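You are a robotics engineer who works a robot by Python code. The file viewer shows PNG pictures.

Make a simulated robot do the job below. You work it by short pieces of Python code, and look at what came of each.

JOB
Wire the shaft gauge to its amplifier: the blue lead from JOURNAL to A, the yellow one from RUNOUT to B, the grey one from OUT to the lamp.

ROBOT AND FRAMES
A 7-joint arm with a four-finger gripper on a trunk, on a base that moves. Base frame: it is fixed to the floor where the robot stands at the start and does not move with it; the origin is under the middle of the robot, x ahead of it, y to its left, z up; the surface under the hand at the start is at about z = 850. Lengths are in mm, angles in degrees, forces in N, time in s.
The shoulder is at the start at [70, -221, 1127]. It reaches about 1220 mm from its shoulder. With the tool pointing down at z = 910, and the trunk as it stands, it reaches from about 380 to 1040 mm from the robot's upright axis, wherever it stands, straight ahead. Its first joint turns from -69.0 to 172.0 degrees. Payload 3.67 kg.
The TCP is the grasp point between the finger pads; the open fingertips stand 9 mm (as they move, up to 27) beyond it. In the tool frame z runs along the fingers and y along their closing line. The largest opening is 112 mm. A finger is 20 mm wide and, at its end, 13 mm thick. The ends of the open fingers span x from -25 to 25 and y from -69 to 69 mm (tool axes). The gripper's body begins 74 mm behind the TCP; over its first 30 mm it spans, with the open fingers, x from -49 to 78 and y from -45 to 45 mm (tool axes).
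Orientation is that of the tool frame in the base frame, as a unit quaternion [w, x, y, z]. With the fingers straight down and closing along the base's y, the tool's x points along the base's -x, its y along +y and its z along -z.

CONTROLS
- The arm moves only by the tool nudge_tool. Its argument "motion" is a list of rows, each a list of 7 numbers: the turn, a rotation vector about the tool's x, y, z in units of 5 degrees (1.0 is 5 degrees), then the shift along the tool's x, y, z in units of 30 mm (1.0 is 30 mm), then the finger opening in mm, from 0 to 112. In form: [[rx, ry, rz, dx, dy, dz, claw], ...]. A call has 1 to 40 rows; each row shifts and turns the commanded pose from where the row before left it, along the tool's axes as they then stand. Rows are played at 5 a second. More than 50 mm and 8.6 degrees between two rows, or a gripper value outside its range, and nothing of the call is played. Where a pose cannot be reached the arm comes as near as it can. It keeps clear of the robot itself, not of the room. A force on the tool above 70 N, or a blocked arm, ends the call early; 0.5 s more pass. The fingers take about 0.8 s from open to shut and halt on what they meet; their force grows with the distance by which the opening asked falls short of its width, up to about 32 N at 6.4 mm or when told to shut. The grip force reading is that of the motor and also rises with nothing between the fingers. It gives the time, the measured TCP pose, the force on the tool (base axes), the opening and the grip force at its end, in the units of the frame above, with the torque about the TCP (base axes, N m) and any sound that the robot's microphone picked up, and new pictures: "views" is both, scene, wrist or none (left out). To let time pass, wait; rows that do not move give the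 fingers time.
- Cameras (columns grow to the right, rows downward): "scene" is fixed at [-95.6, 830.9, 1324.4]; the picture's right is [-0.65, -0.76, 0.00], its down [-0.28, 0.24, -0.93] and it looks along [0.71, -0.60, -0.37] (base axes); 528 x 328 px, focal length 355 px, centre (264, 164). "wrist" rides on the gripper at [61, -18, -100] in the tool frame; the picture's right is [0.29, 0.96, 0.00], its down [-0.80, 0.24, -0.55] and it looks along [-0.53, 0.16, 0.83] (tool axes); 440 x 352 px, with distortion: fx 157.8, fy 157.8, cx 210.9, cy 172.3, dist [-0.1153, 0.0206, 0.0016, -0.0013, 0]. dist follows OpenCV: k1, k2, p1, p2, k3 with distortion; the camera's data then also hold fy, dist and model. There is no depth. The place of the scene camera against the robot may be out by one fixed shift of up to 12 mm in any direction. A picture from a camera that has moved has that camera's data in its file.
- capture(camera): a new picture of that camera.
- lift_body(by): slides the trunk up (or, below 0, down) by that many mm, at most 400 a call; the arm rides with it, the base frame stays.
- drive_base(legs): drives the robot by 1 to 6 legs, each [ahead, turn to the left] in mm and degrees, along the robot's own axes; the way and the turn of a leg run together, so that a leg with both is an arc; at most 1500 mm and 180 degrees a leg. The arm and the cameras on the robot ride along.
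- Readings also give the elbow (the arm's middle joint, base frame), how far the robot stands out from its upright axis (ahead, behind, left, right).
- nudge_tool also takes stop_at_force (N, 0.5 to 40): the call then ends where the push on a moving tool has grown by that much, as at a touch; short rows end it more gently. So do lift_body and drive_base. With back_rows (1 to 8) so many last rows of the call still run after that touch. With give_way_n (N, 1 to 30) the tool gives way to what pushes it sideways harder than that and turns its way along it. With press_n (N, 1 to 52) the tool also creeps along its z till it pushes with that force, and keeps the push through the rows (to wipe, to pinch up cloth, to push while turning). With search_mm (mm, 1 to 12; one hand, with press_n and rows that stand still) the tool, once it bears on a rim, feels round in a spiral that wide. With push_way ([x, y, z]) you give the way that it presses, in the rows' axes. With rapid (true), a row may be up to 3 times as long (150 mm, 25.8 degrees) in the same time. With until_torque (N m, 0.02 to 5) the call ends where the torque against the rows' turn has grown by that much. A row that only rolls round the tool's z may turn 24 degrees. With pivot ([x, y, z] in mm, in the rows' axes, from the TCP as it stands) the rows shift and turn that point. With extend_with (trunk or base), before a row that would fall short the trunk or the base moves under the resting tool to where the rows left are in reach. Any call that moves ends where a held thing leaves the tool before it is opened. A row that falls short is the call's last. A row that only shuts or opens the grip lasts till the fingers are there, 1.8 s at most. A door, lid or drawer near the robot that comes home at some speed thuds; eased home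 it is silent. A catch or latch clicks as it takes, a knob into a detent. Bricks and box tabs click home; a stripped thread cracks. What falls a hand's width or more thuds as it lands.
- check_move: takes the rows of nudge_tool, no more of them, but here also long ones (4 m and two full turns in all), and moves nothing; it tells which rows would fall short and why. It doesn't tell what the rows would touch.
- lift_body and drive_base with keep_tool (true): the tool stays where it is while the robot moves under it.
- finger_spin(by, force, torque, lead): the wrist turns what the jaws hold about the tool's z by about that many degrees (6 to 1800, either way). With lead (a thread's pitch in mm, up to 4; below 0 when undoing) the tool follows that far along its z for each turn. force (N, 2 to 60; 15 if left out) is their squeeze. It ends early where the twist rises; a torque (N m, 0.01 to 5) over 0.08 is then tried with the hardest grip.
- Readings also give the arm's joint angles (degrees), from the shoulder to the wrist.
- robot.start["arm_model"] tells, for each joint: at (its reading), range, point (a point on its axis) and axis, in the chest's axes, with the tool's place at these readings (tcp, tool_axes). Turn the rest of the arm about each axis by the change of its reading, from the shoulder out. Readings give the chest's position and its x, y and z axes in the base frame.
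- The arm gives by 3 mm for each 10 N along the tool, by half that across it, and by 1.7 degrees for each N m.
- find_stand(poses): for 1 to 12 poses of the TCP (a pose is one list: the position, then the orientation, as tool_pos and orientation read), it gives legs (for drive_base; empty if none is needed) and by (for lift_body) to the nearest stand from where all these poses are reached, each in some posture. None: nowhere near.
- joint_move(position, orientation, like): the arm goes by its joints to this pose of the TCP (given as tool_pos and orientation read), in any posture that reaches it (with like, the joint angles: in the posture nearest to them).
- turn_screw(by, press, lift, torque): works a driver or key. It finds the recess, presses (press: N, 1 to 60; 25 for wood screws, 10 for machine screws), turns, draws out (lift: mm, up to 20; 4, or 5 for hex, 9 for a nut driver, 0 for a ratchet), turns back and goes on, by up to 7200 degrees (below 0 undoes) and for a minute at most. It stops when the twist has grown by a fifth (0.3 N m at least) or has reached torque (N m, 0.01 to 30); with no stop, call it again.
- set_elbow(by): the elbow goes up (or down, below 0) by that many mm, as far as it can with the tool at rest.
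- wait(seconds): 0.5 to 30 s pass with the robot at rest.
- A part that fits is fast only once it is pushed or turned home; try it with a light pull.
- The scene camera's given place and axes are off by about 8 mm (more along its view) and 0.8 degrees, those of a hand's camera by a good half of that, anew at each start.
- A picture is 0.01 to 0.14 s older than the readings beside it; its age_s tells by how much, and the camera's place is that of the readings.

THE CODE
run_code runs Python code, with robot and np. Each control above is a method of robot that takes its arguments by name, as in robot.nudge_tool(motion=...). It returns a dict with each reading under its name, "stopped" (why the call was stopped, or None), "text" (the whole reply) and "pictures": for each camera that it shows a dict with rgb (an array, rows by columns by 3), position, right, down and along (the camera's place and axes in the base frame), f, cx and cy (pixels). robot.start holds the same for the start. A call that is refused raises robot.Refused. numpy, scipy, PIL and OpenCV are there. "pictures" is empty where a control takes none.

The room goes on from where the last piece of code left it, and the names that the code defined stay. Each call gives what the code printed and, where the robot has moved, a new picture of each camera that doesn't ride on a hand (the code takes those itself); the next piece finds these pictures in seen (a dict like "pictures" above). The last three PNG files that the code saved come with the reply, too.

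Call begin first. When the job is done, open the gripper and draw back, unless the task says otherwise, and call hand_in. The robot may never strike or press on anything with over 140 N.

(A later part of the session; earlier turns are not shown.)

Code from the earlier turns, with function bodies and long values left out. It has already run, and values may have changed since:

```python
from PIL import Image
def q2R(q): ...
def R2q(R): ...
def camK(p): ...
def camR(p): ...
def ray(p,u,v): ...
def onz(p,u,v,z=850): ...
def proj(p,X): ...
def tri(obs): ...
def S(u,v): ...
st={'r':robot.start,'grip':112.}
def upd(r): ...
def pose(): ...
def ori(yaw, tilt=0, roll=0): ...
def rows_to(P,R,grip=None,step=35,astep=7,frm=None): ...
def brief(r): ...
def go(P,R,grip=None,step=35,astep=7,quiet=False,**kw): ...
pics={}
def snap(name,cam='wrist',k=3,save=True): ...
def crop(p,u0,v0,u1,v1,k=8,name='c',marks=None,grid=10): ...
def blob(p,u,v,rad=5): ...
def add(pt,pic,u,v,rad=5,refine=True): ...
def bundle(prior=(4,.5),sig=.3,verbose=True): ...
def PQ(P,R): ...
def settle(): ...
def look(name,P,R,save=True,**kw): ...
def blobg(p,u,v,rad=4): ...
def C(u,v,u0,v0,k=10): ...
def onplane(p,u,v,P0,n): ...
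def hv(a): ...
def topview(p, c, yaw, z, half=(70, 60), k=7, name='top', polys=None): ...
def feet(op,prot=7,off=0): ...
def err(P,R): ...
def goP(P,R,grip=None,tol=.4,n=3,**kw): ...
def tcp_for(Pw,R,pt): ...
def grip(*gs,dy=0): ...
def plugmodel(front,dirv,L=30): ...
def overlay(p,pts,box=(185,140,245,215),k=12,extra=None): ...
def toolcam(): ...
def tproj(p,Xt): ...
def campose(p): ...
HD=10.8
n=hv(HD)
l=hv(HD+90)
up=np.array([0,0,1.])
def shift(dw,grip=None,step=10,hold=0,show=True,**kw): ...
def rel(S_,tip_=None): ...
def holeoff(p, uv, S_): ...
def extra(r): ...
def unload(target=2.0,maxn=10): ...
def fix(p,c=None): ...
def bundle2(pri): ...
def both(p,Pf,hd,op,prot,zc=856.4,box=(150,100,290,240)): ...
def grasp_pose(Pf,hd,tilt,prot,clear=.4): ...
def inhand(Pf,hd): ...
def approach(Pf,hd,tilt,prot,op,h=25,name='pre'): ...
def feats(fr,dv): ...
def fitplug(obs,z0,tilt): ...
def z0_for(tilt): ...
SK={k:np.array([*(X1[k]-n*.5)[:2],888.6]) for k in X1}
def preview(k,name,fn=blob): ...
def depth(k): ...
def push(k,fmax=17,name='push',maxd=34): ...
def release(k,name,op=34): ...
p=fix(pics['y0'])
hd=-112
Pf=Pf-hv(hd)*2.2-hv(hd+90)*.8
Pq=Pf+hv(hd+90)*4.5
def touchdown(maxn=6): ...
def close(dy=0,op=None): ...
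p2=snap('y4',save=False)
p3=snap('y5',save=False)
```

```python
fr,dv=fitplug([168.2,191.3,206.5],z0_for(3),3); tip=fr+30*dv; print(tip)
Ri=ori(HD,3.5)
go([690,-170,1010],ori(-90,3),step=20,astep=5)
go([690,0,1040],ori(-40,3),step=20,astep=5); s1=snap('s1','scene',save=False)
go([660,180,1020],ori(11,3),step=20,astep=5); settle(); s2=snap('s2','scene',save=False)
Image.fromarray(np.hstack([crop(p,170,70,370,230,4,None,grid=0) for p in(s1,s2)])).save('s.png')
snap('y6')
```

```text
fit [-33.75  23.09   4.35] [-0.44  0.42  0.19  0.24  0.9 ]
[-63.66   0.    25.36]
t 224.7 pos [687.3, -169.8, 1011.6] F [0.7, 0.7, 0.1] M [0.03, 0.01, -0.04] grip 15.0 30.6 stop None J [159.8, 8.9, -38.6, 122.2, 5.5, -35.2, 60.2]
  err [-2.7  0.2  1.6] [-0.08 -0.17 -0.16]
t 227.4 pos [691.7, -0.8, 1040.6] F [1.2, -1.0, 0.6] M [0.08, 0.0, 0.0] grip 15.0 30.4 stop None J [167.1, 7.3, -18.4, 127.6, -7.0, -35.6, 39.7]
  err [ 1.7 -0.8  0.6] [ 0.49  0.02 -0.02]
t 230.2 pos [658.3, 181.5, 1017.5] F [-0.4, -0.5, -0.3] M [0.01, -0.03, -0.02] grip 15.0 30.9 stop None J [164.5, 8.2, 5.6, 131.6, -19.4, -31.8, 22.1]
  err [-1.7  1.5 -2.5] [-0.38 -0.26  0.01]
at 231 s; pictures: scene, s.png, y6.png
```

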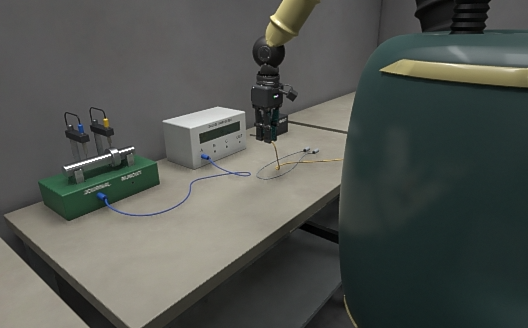

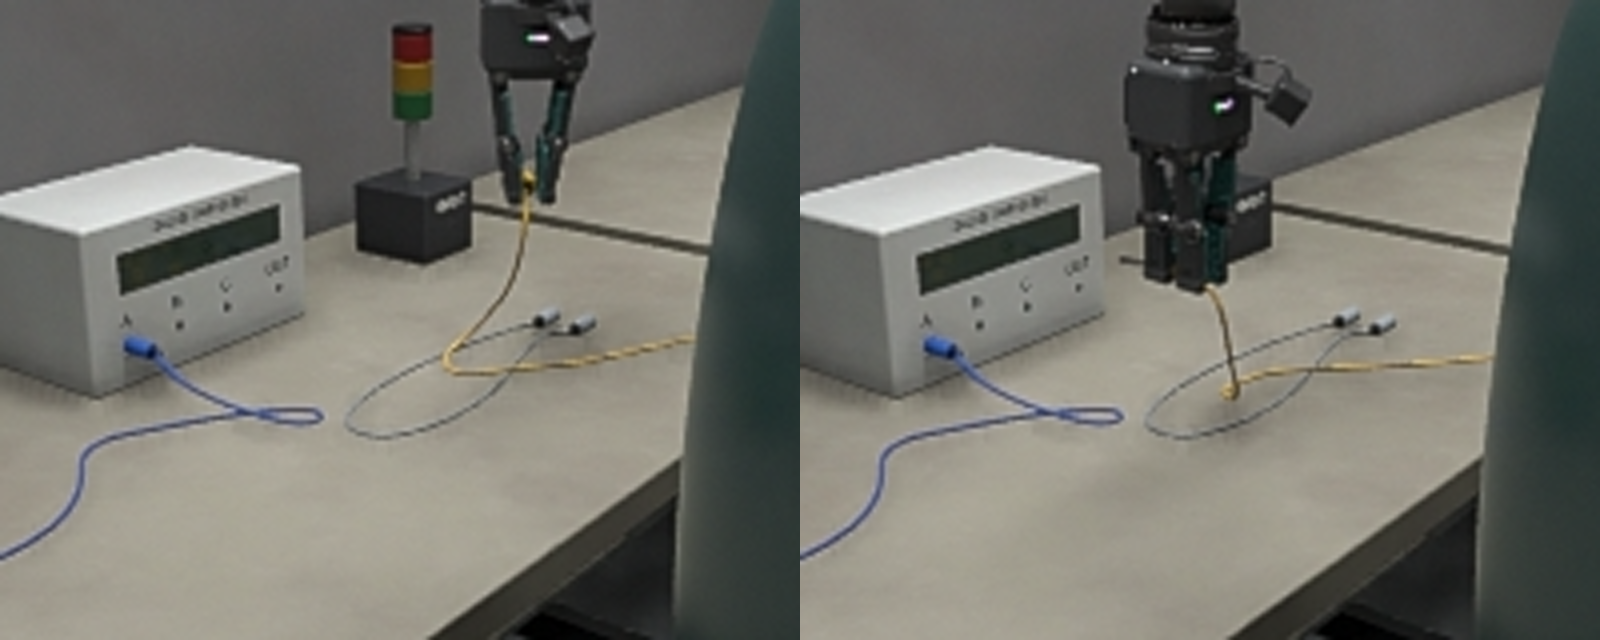

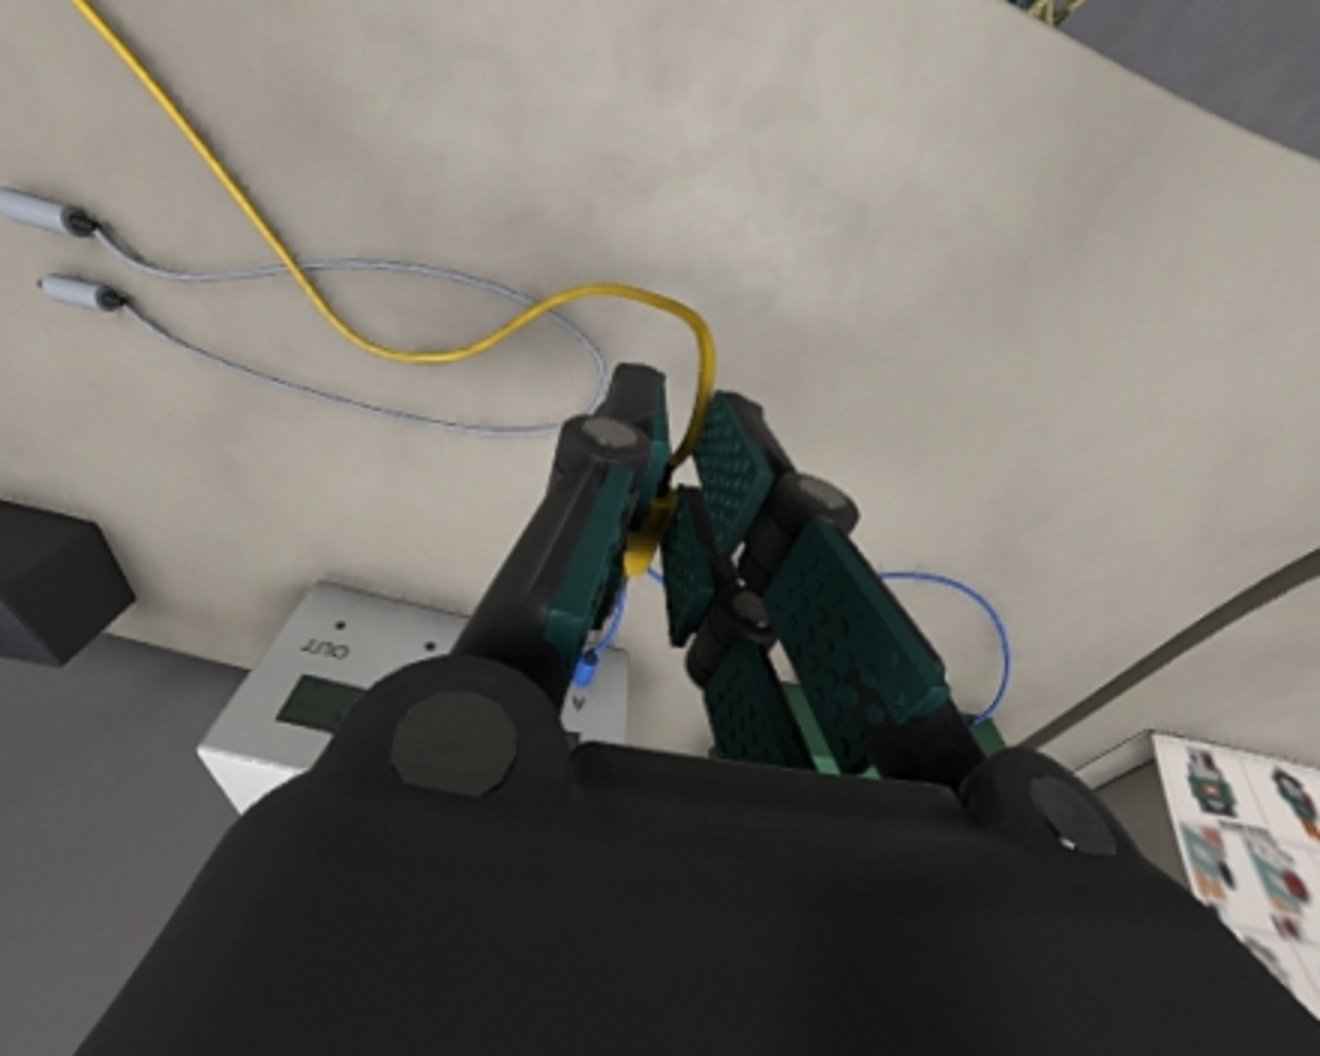

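```python
go([630,380,980],Ri,step=15); s1=snap('s1','scene',save=False)
go([650,520,950],Ri,step=15)
go([740,490,930],Ri,step=15); settle(); s2=snap('s2','scene',save=False)
Image.fromarray(np.hstack([crop(p,80,90,360,260,3,None,grid=0) for p in(s1,s2)])).save('s.png')
preview('R','pr',blobg)
```

```text
t 234.1 pos [630.0, 376.9, 980.1] F [-0.5, -0.5, -0.2] M [0.0, 0.04, 0.01] grip 15.0 31.0 stop None J [157.3, -6.6, 22.4, 124.7, -8.4, -29.2, 33.1]
  err [ 0.  -3.1  0.1] [0.09 0.4  0.23]
t 236.6 pos [650.2, 520.6, 950.2] F [0.0, 0.4, 1.3] M [0.01, 0.04, 0.01] grip 15.0 31.2 stop None J [147.8, -13.3, 30.8, 109.8, -15.1, -34.1, 47.7]
  err [0.2 0.6 0.2] [-0.19 -0.32  0.1 ]
t 238.5 pos [741.7, 491.6, 928.2] F [0.1, -0.1, 0.3] M [-0.01, -0.01, -0.02] grip 15.0 31.5 stop None J [140.8, -9.2, 25.3, 102.7, -18.5, -36.3, 43.0]
  err [ 1.7  1.6 -1.8] [ 0.03 -0.07 -0.23]
   tip rel socket (in,left,up) [-21.37  -8.07  -0.24] F [-0.08  0.63  0.6 ]
   tip rel socket (in,left,up) [-4.61 -9.7   0.41] F [-0.44  0.9  -0.7 ]
[203.05 218.79] (array([21.09,  7.97,  0.58]), array([864.24, 514.92, 888.18]))
[208.11 209.55] (array([ 4.46,  9.12, -0.28]), array([864.01, 516.1 , 888.16]))
at 243 s; pictures: scene, s.png, c.png
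```

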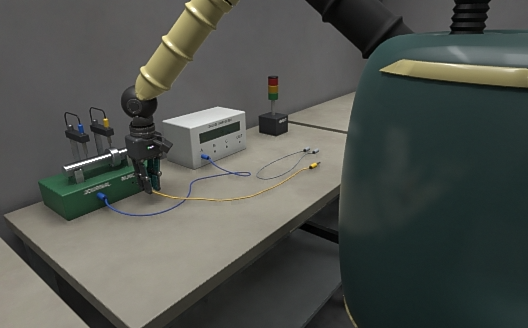

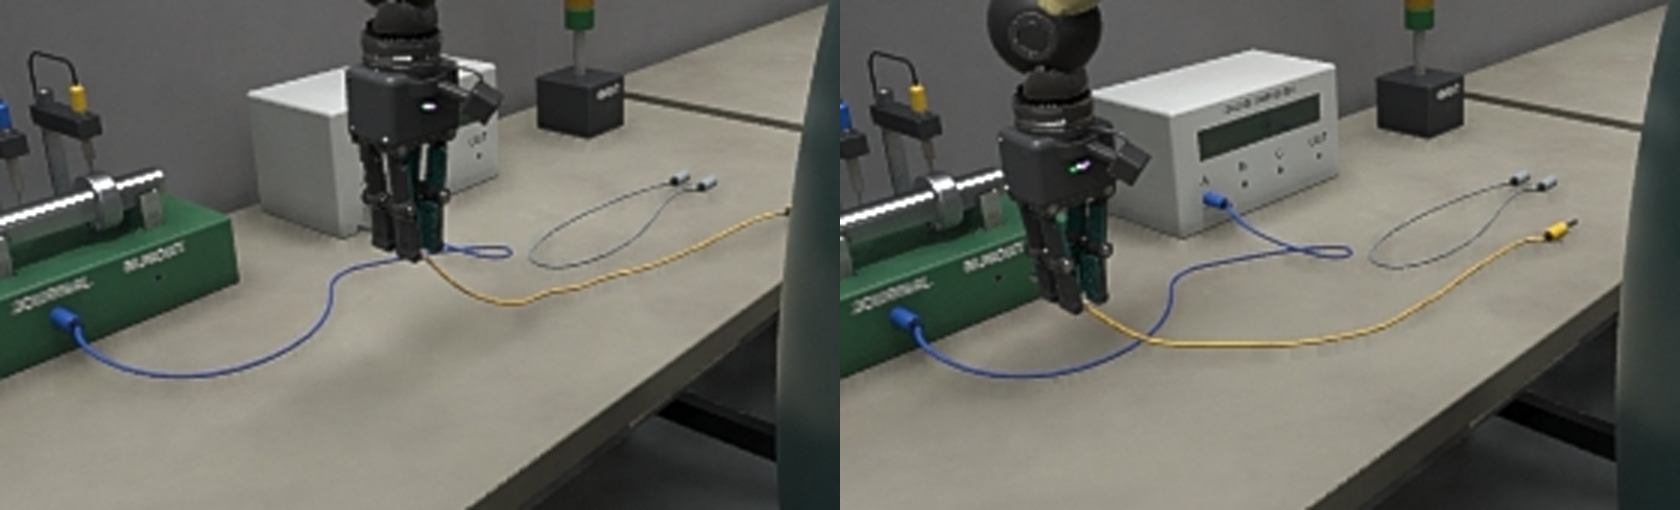

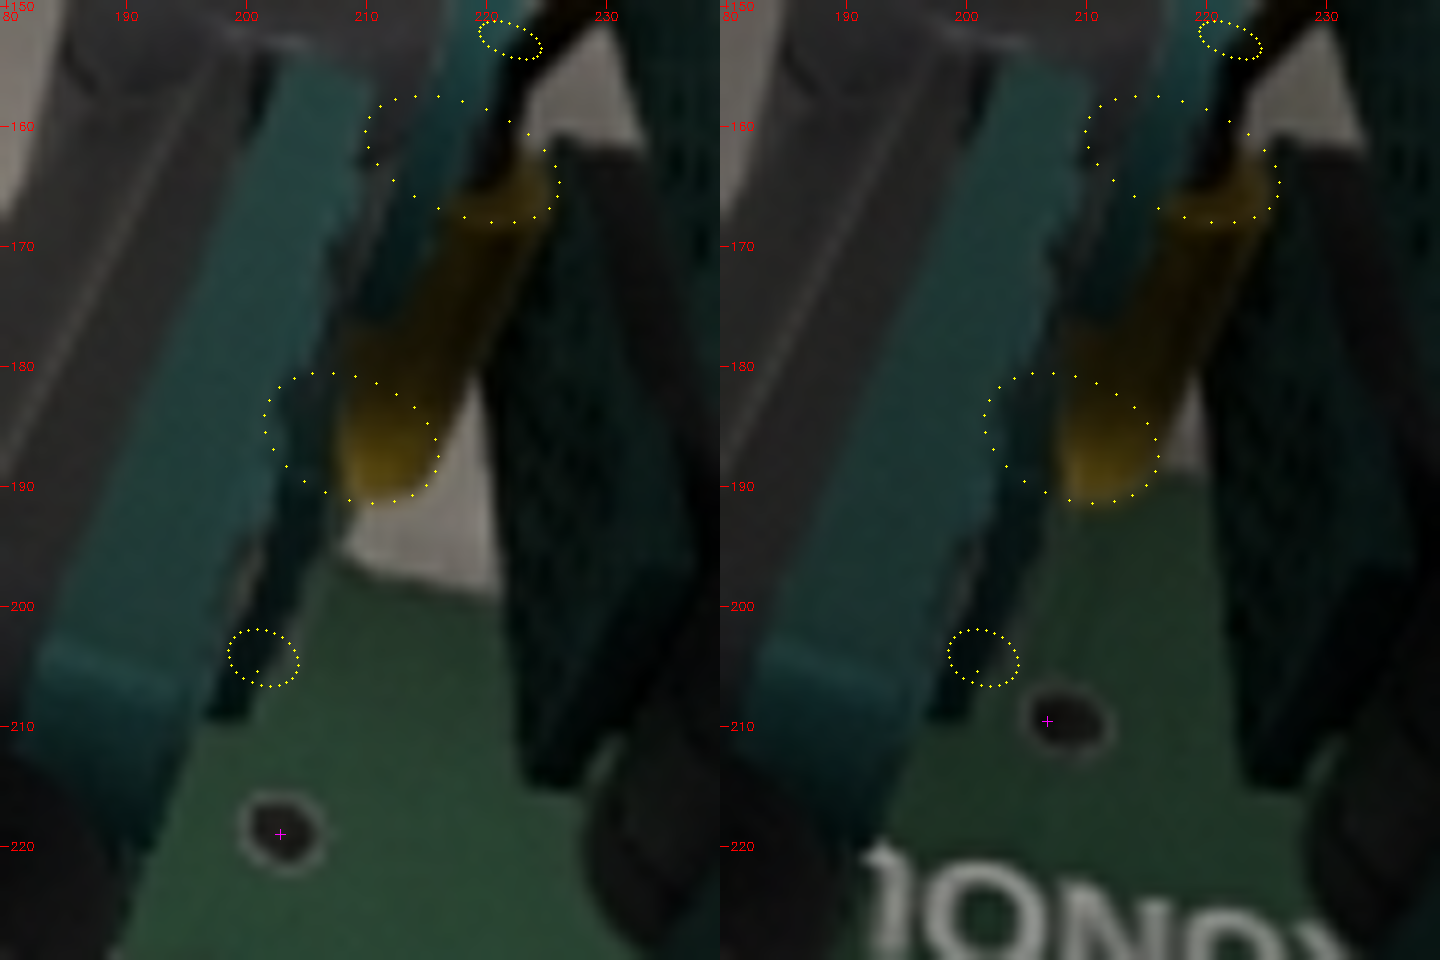

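```python
def enter(k,dl,dz,adv=13):
    shift(l*dl+up*dz,step=3,hold=2,show=False); rel(SK[k])
    r=shift(n*adv,step=1,stop_at_force=5); rel(SK[k])
    p=snap('en',save=False)
    Image.fromarray(overlay(p,plugmodel(fr,dv),(180,150,240,230),12,SK[k])).save('c.png')
    return not r['stopped']
if enter('R',9.2,0.5): print(push('R'))
```

```text
tip rel socket (in,left,up) [-5.81  0.    0.01] F [-0.53 -0.1  -0.2 ]
t 247.7 pos [807.4, 503.4, 909.4] F [-2.4, -0.1, 4.0] M [0.07, -0.12, 0.09] grip 15.0 31.1 stop None J [134.4, -9.1, 23.2, 93.0, -18.8, -39.8, 39.6]
   tip rel socket (in,left,up) [ 7.12 -0.6  -0.56] F [-2.38  0.35  4.  ]
depth 9.1 F [-2.7   0.03  3.19] M [0.02, -0.14, 0.02] 15.0 []
depth 13.3 F [-2.71  0.52  2.35] M [0.07, -0.1, 0.05] 15.0 []
depth 18.2 F [-3.4  -0.78  2.66] M [0.01, -0.13, -0.08] 15.0 []
depth 17.3 F [-6.74  0.22  2.68] M [0.02, -0.06, 0.04] 15.0 []
depth 19.8 F [-11.85   0.43   4.05] M [-0.01, -0.02, 0.02] 15.0 []
depth 22.4 F [-9.12  0.99  2.69] M [0.04, 0.02, 0.05] 15.0 []
depth 25.2 F [-9.23 -0.71  2.83] M [-0.03, -0.02, -0.06] 15.0 []
depth 25.5 F [-8.95 -0.7   3.12] M [0.0, -0.02, -0.01] 15.0 []
depth 26.9 F [-9.23 -0.7   1.96] M [-0.04, 0.05, -0.06] 15.0 []
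depth 26.8 F [-9.05 -0.51  3.47] M [0.01, -0.03, -0.02] 15.0 ['heard: snap']
depth 30.1 F [-10.74  -0.79   4.15] M [-0.02, -0.03, -0.02] 15.0 []
depth 30.2 F [-15.71  -1.37   4.05] M [-0.01, 0.04, -0.02] 15.0 []
   tip rel socket (in,left,up) [30.17 -0.4  -0.56] F [-16.56  -1.42   3.9 ]
True
at 264 s; pictures: scene, c.png
```

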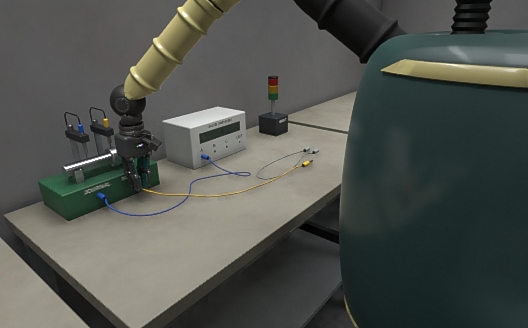

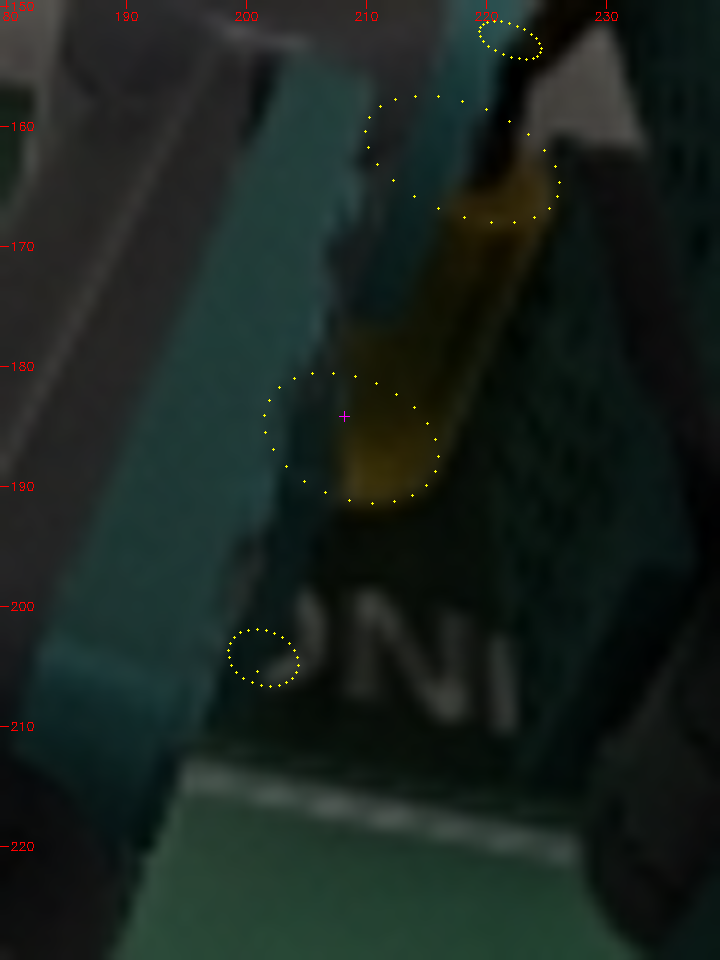

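```python
shift(up*1,show=False)
release('R','rr')
Py=onz(seen['scene'],307,163,856); print(Py)
go([720,400,1010],ori(0,3),grip=112)
go([690,100,1000],ori(-50,0))
look('y7',[690,-20,980],ori(-90,0))
```

```text
axial force 1.7583964693792258
   tip rel socket (in,left,up) [30.07 -0.47 -0.65] F [ 1.11 -1.64 -1.7 ]
t 271.7 pos [829.2, 509.5, 911.8] F [0.3, 0.0, 0.3] M [0.0, 0.01, 0.0] grip 33.5 0.1 stop None J [132.6, -9.0, 22.8, 89.3, -18.4, -42.2, 38.4]
t 275.7 pos [788.8, 500.5, 959.6] F [-0.3, 0.1, 0.4] M [-0.02, -0.01, 0.0] grip 80.4 0.0 stop None J [139.4, -7.9, 24.9, 95.7, -17.8, -42.4, 39.9]
[705.39 -54.5  856.  ]
t 278.0 pos [718.1, 399.7, 1010.9] F [-0.4, 0.4, 0.6] M [0.01, 0.02, 0.0] grip 112.0 0.1 stop None J [152.0, -3.0, 22.1, 112.0, -14.9, -39.3, 45.8]
  err [-1.9 -0.3  0.9] [-0.    0.14  0.11]
t 280.4 pos [689.7, 98.4, 1000.2] F [0.5, 0.5, 0.4] M [-0.03, 0.01, 0.06] grip 112.0 0.0 stop None J [161.6, 6.4, -7.1, 128.2, -7.4, -32.8, 61.4]
  err [-0.3 -1.6  0.2] [-0.2  -0.16 -0.31]
t 282.2 pos [692.0, -16.3, 979.9] F [0.5, 0.3, -0.4] M [-0.01, 0.01, -0.03] grip 112.0 0.1 stop None J [159.2, 6.9, -22.3, 127.7, 3.5, -30.5, 76.9]
  err [ 2.   3.7 -0.1] [0.   0.   0.49]
at 283 s; pictures: scene, c.png, y7.png
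```

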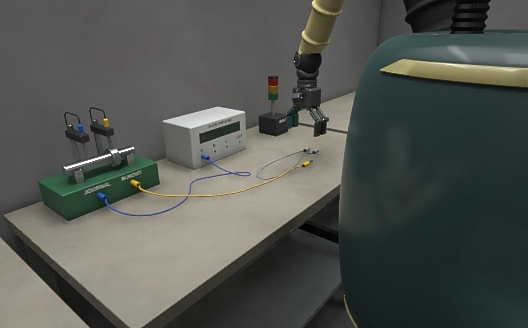

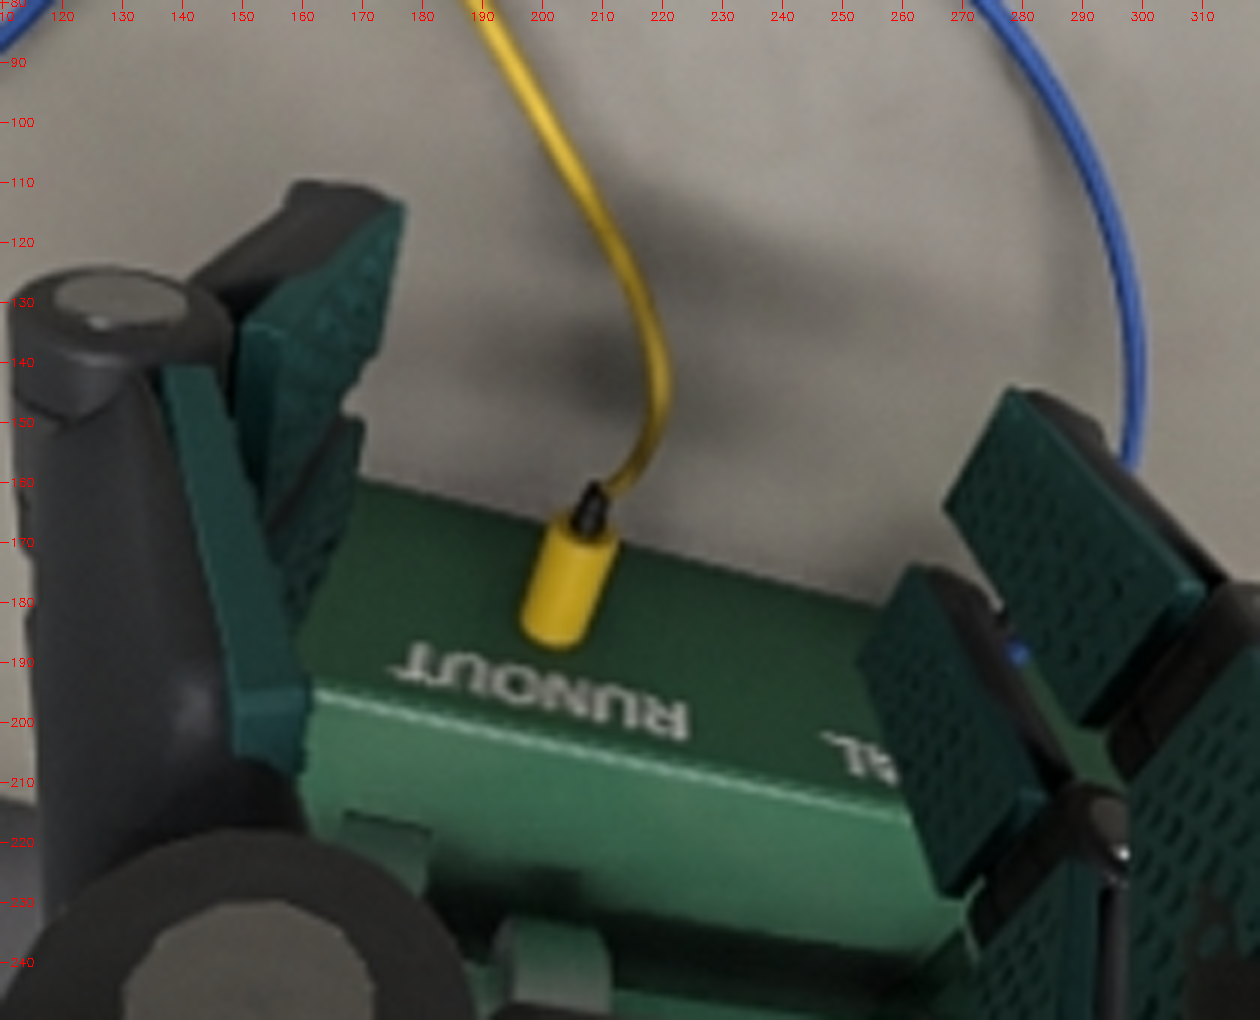

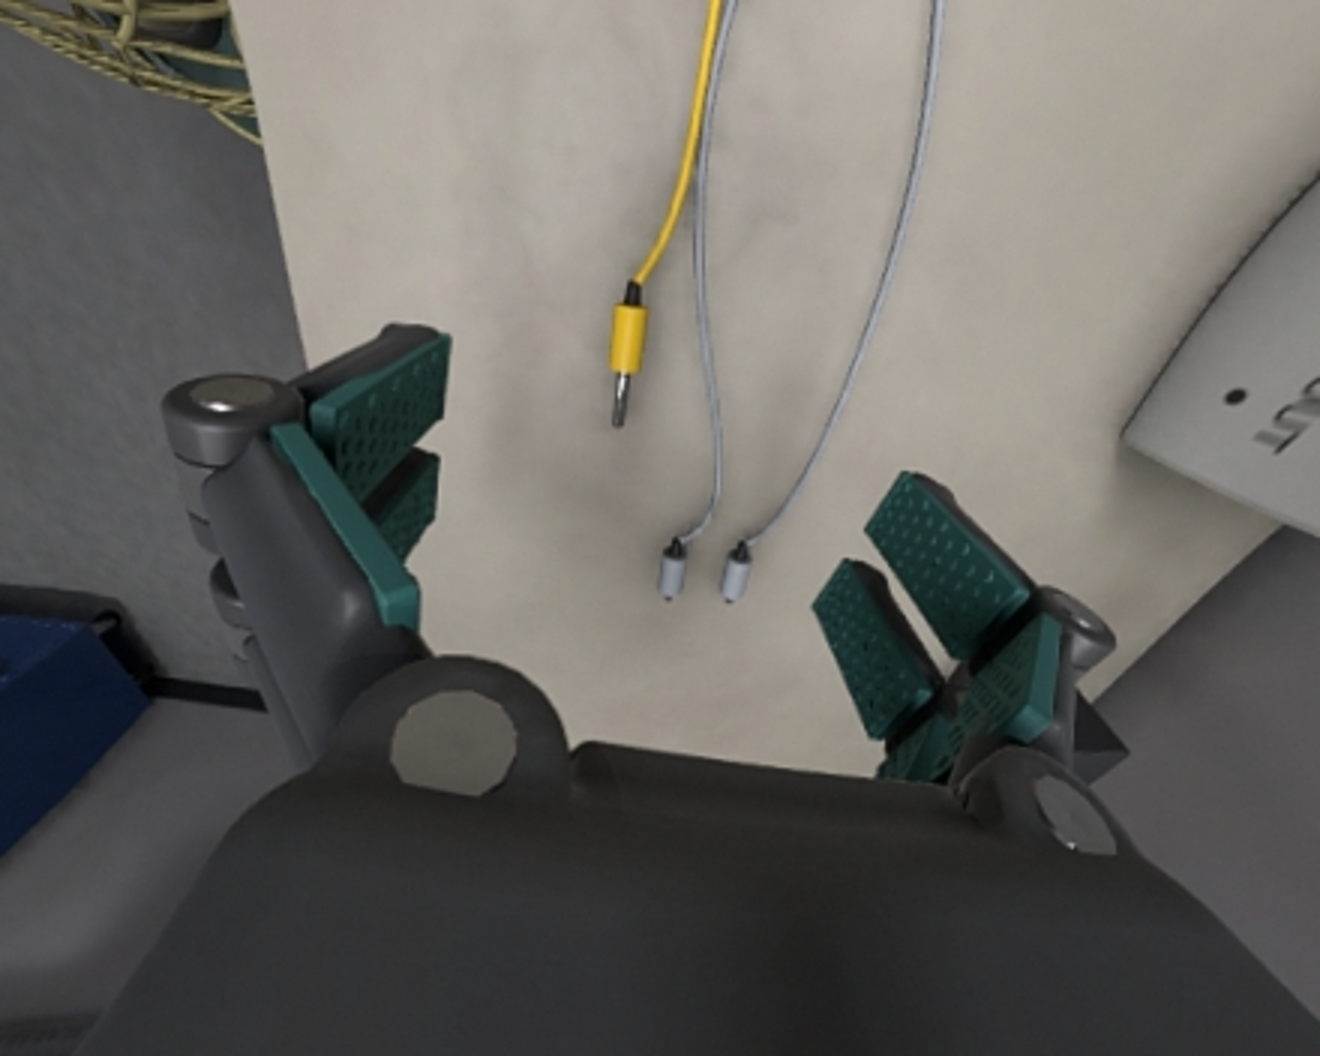

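```python
p=fix(pics['y7'])
Pf=onz(p,*S(625,370),856.4); Pb=onz(p,*S(634,284),856.4); Pt=onz(p,*S(618,423),856.4); d=Pt-Pb; hd=np.degrees(np.arctan2(d[1],d[0])); print(Pf,hd)
look('y8',[Pf[0]+0,Pf[1]-10,922],ori(hd,0),save=False)
Image.fromarray(np.hstack([topview(fix(pics[nm]),Pf,hd,856.4,half=(80,60),name=None,polys=feet(30,11)) for nm in('y7','y8')])).save('top.png')
```

```text
[682.06 -24.03 856.4 ] -79.85777788321226
t 283.6 pos [682.8, -34.6, 923.3] F [-0.1, -0.2, 0.1] M [0.03, 0.01, 0.0] grip 112.0 0.1 stop None J [154.8, 11.7, -22.3, 129.1, -1.0, -23.4, 69.5]
  err [ 0.74 -0.57  1.3 ] [0.24 0.1  0.09]
at 284 s; pictures: scene, top.png
```

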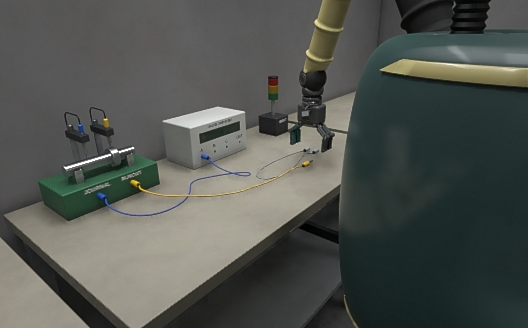

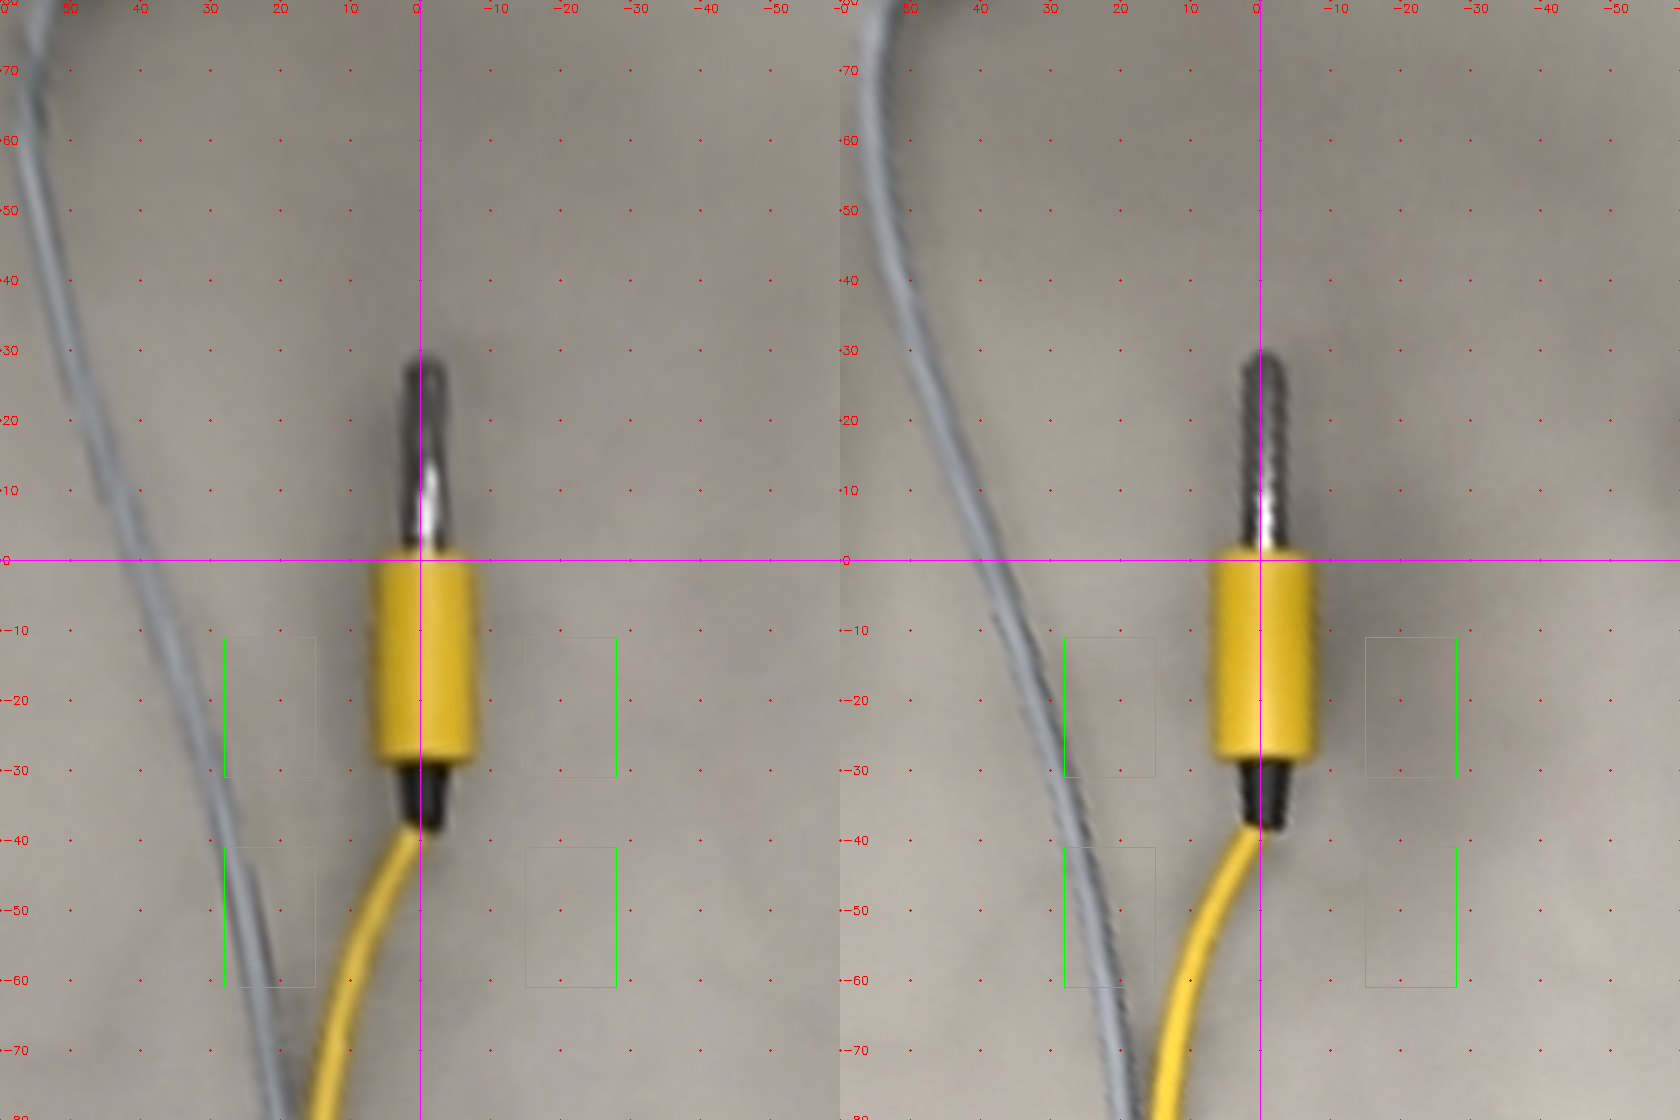

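```python
Pf=Pf+hv(hd)*.3-hv(hd+90)*.6
approach(Pf,hd,4,-22,25)
touchdown()
P,R=pose()
rows=[[0,0,0,*[float(x) for x in R.T@(-hv(hd)*3)/30],float(g)] for g in np.linspace(29,33,11)]
r=upd(robot.nudge_tool(motion=rows,stop_at_force=6)); st['grip']=33; settle(); brief(r); inhand(Pf,hd)
both(snap('y9',save=False),Pf,hd,33,11)
```

```text
t 290.3 pos [680.2, -19.4, 879.0] F [-1.0, -1.2, 2.7] M [0.03, -0.04, 0.01] grip 24.8 0.0 stop None J [148.4, 8.2, -20.3, 130.2, 0.0, -16.7, 72.2]
None
   pad corner rel plug front: along 21.3 left -0.7; rear tip clearance 1.0
z 879.0 Fz 2.01
t 294.6 pos [673.3, 12.6, 879.1] F [-0.3, -0.3, 0.4] M [0.04, 0.01, 0.02] grip 32.4 0.0 stop None J [148.3, 5.5, -17.5, 131.5, 2.1, -16.1, 74.0]
   pad corner rel plug front: along -11.7 left -1.3; rear tip clearance 1.0
at 295 s; pictures: scene, top.png
```

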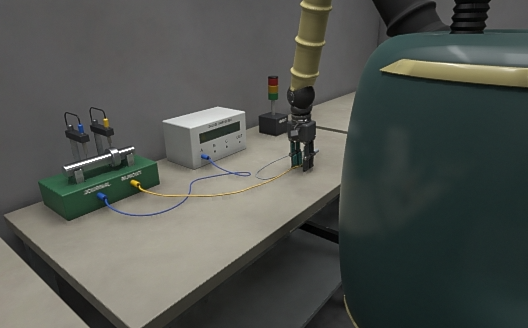

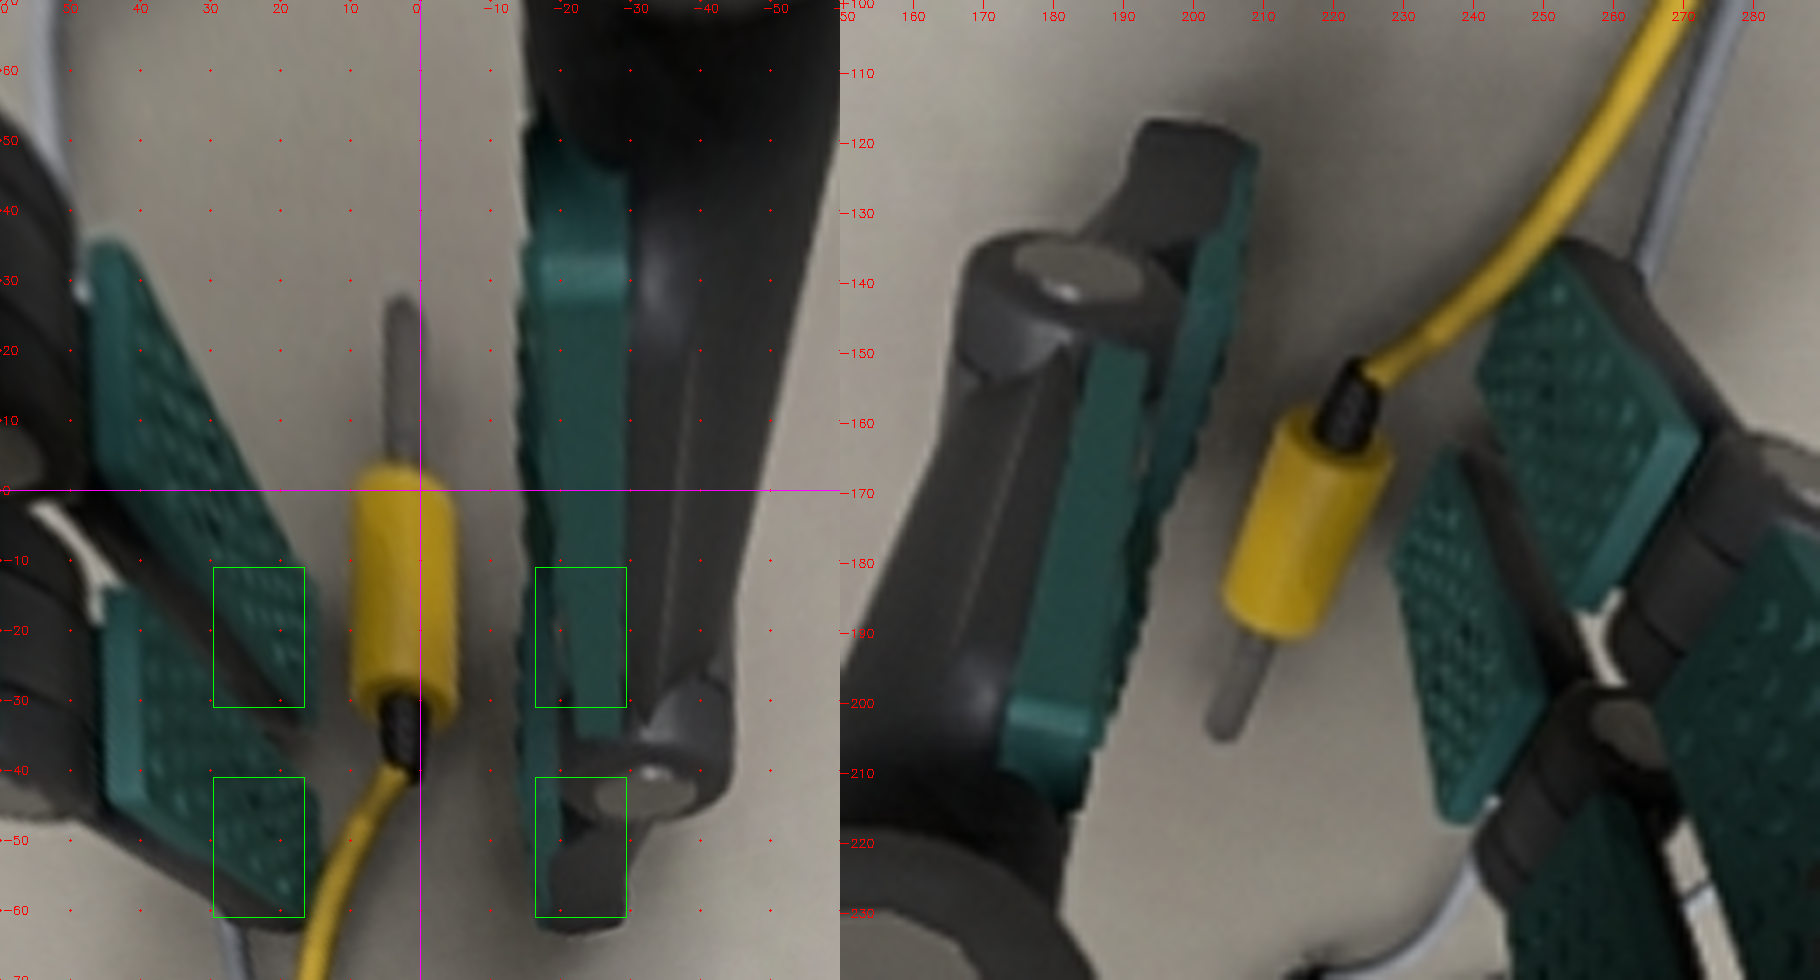

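```python
shift(-hv(hd)*1.5,hold=1,show=False)
touchdown()
close(2)
p2=snap('y10',save=False)
shift(up*40,step=8); settle(); p3=snap('y11')
Image.fromarray(np.hstack([crop(p,180,150,240,230,12,None,grid=5) for p in (p2,p3)])).save('c.png')
```

```text
z 879.4 Fz 3.04
t 300.1 pos [677.0, 14.2, 879.0] F [-0.2, -0.3, 0.0] M [-0.01, -0.02, -0.02] grip 15.1 30.5 stop None J [148.2, 5.4, -17.2, 131.3, 2.3, -15.8, 74.0]
t 302.1 pos [676.8, 13.5, 918.6] F [0.3, 1.2, 0.4] M [-0.01, -0.01, 0.02] grip 15.1 30.8 stop None J [153.1, 4.4, -17.9, 131.4, 0.9, -20.7, 74.9]
at 303 s; pictures: scene, y11.png, c.png
```

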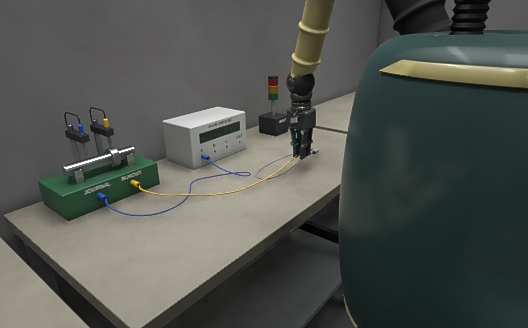

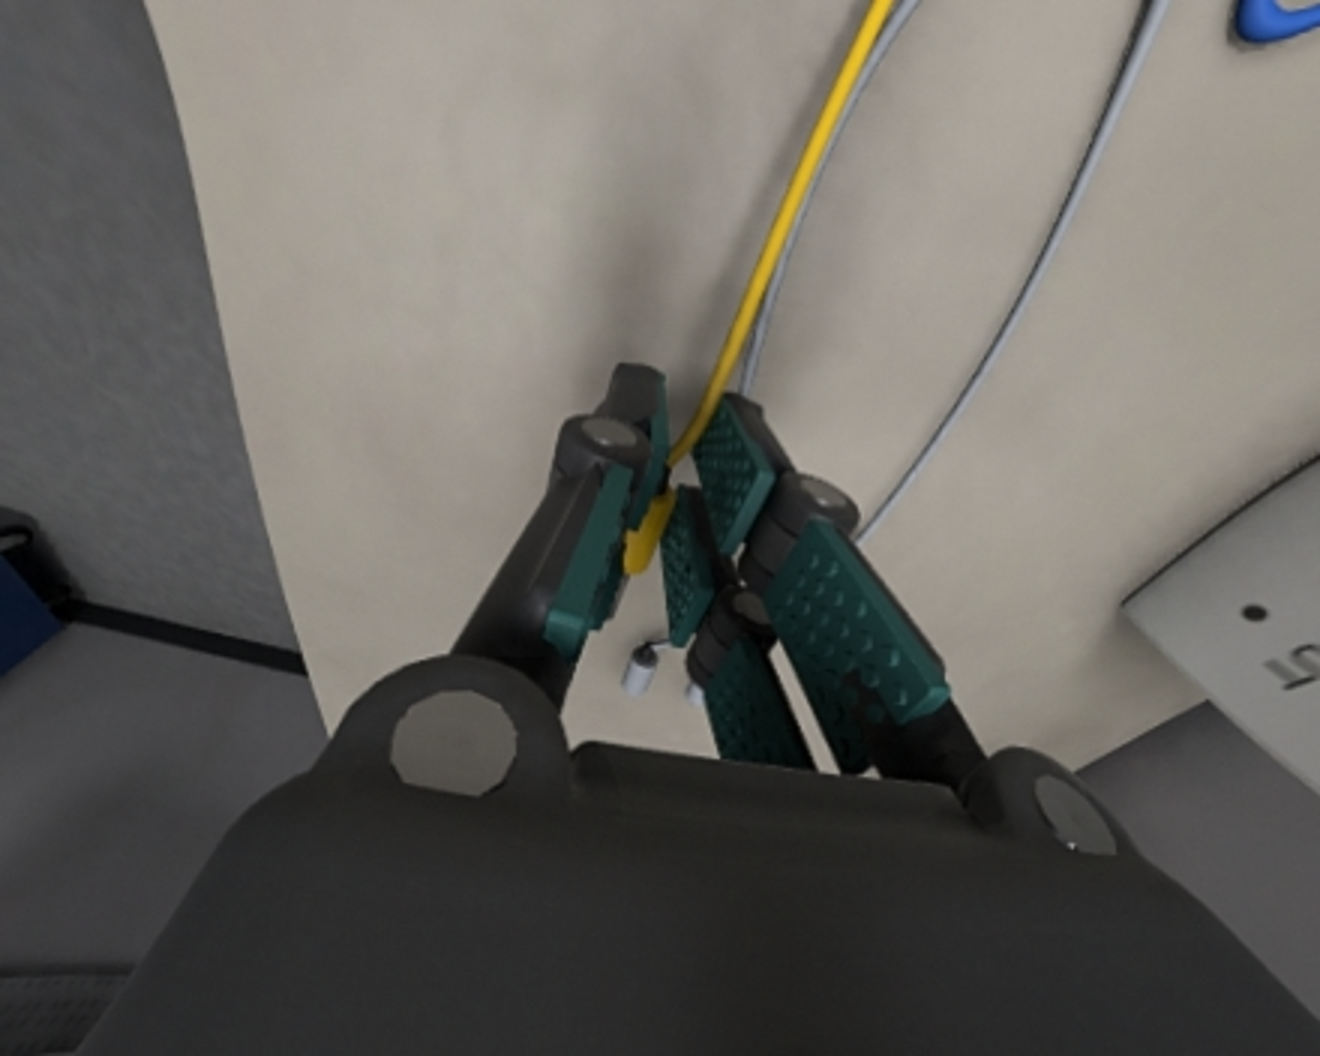

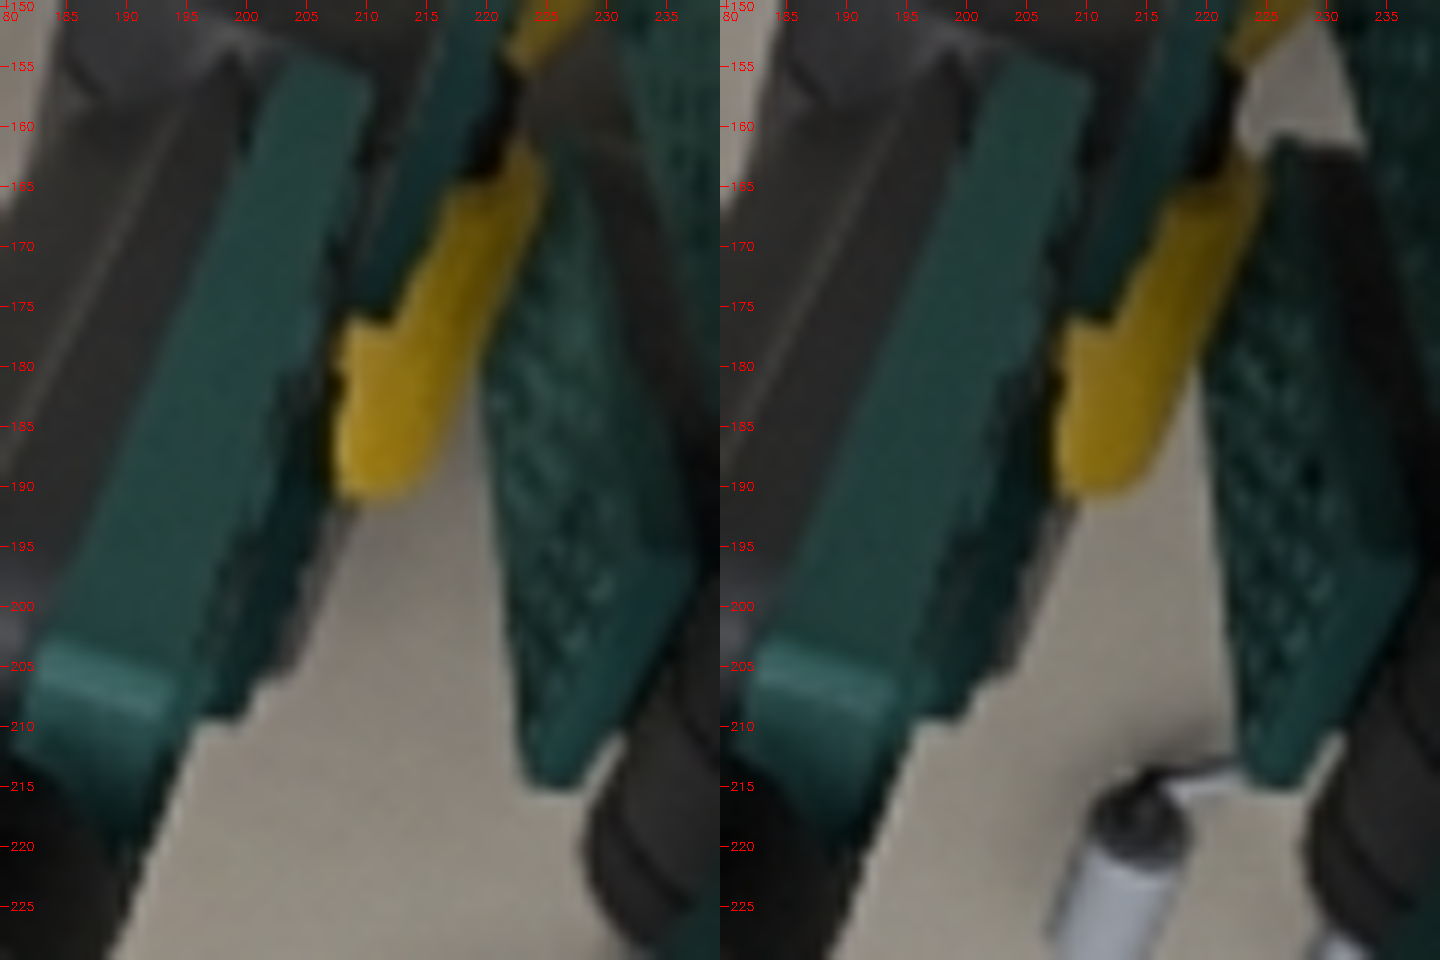

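```python
fr,dv=fitplug([167.5,191.0,206.4],z0_for(4),4); tip=fr+30*dv; print(tip)
Ri=ori(HD,4.5)
go([680,60,980],ori(-50,4),step=20,astep=5)
go([740,150,970],Ri,step=20,astep=5); settle()
preview('B','pb')
```

```text
fit [-34.05  23.95   3.79] [-0.01  0.09 -0.1  -0.02 -0.14]
[-63.98   0.    25.93]
t 304.5 pos [679.1, 60.4, 981.9] F [0.4, 0.1, 0.0] M [0.02, -0.02, 0.03] grip 14.7 31.3 stop None J [161.0, 5.5, -10.9, 131.2, -11.0, -27.3, 61.1]
  err [-0.9  0.4  1.9] [-0.26  0.33  0.14]
t 308.1 pos [741.1, 150.7, 970.2] F [0.0, 0.4, 0.1] M [0.01, 0.02, 0.0] grip 14.7 30.5 stop None J [154.8, 15.6, 4.3, 123.5, -31.9, -31.0, 26.8]
  err [1.1 0.7 0.2] [0.13 0.25 0.  ]
   tip rel socket (in,left,up) [-21.15  -8.44   0.24] F [-0.11 -0.59 -0.3 ]
   tip rel socket (in,left,up) [-4.17 -7.71  0.95] F [-0.35 -0.24  0.3 ]
[203.54 217.37] (array([19.54,  8.11,  0.31]), array([925.25, 195.24, 889.52]))
[207.21 208.56] (array([ 3.66,  7.98, -0.41]), array([925.21, 195.49, 889.12]))
at 314 s; pictures: scene, c.png
```

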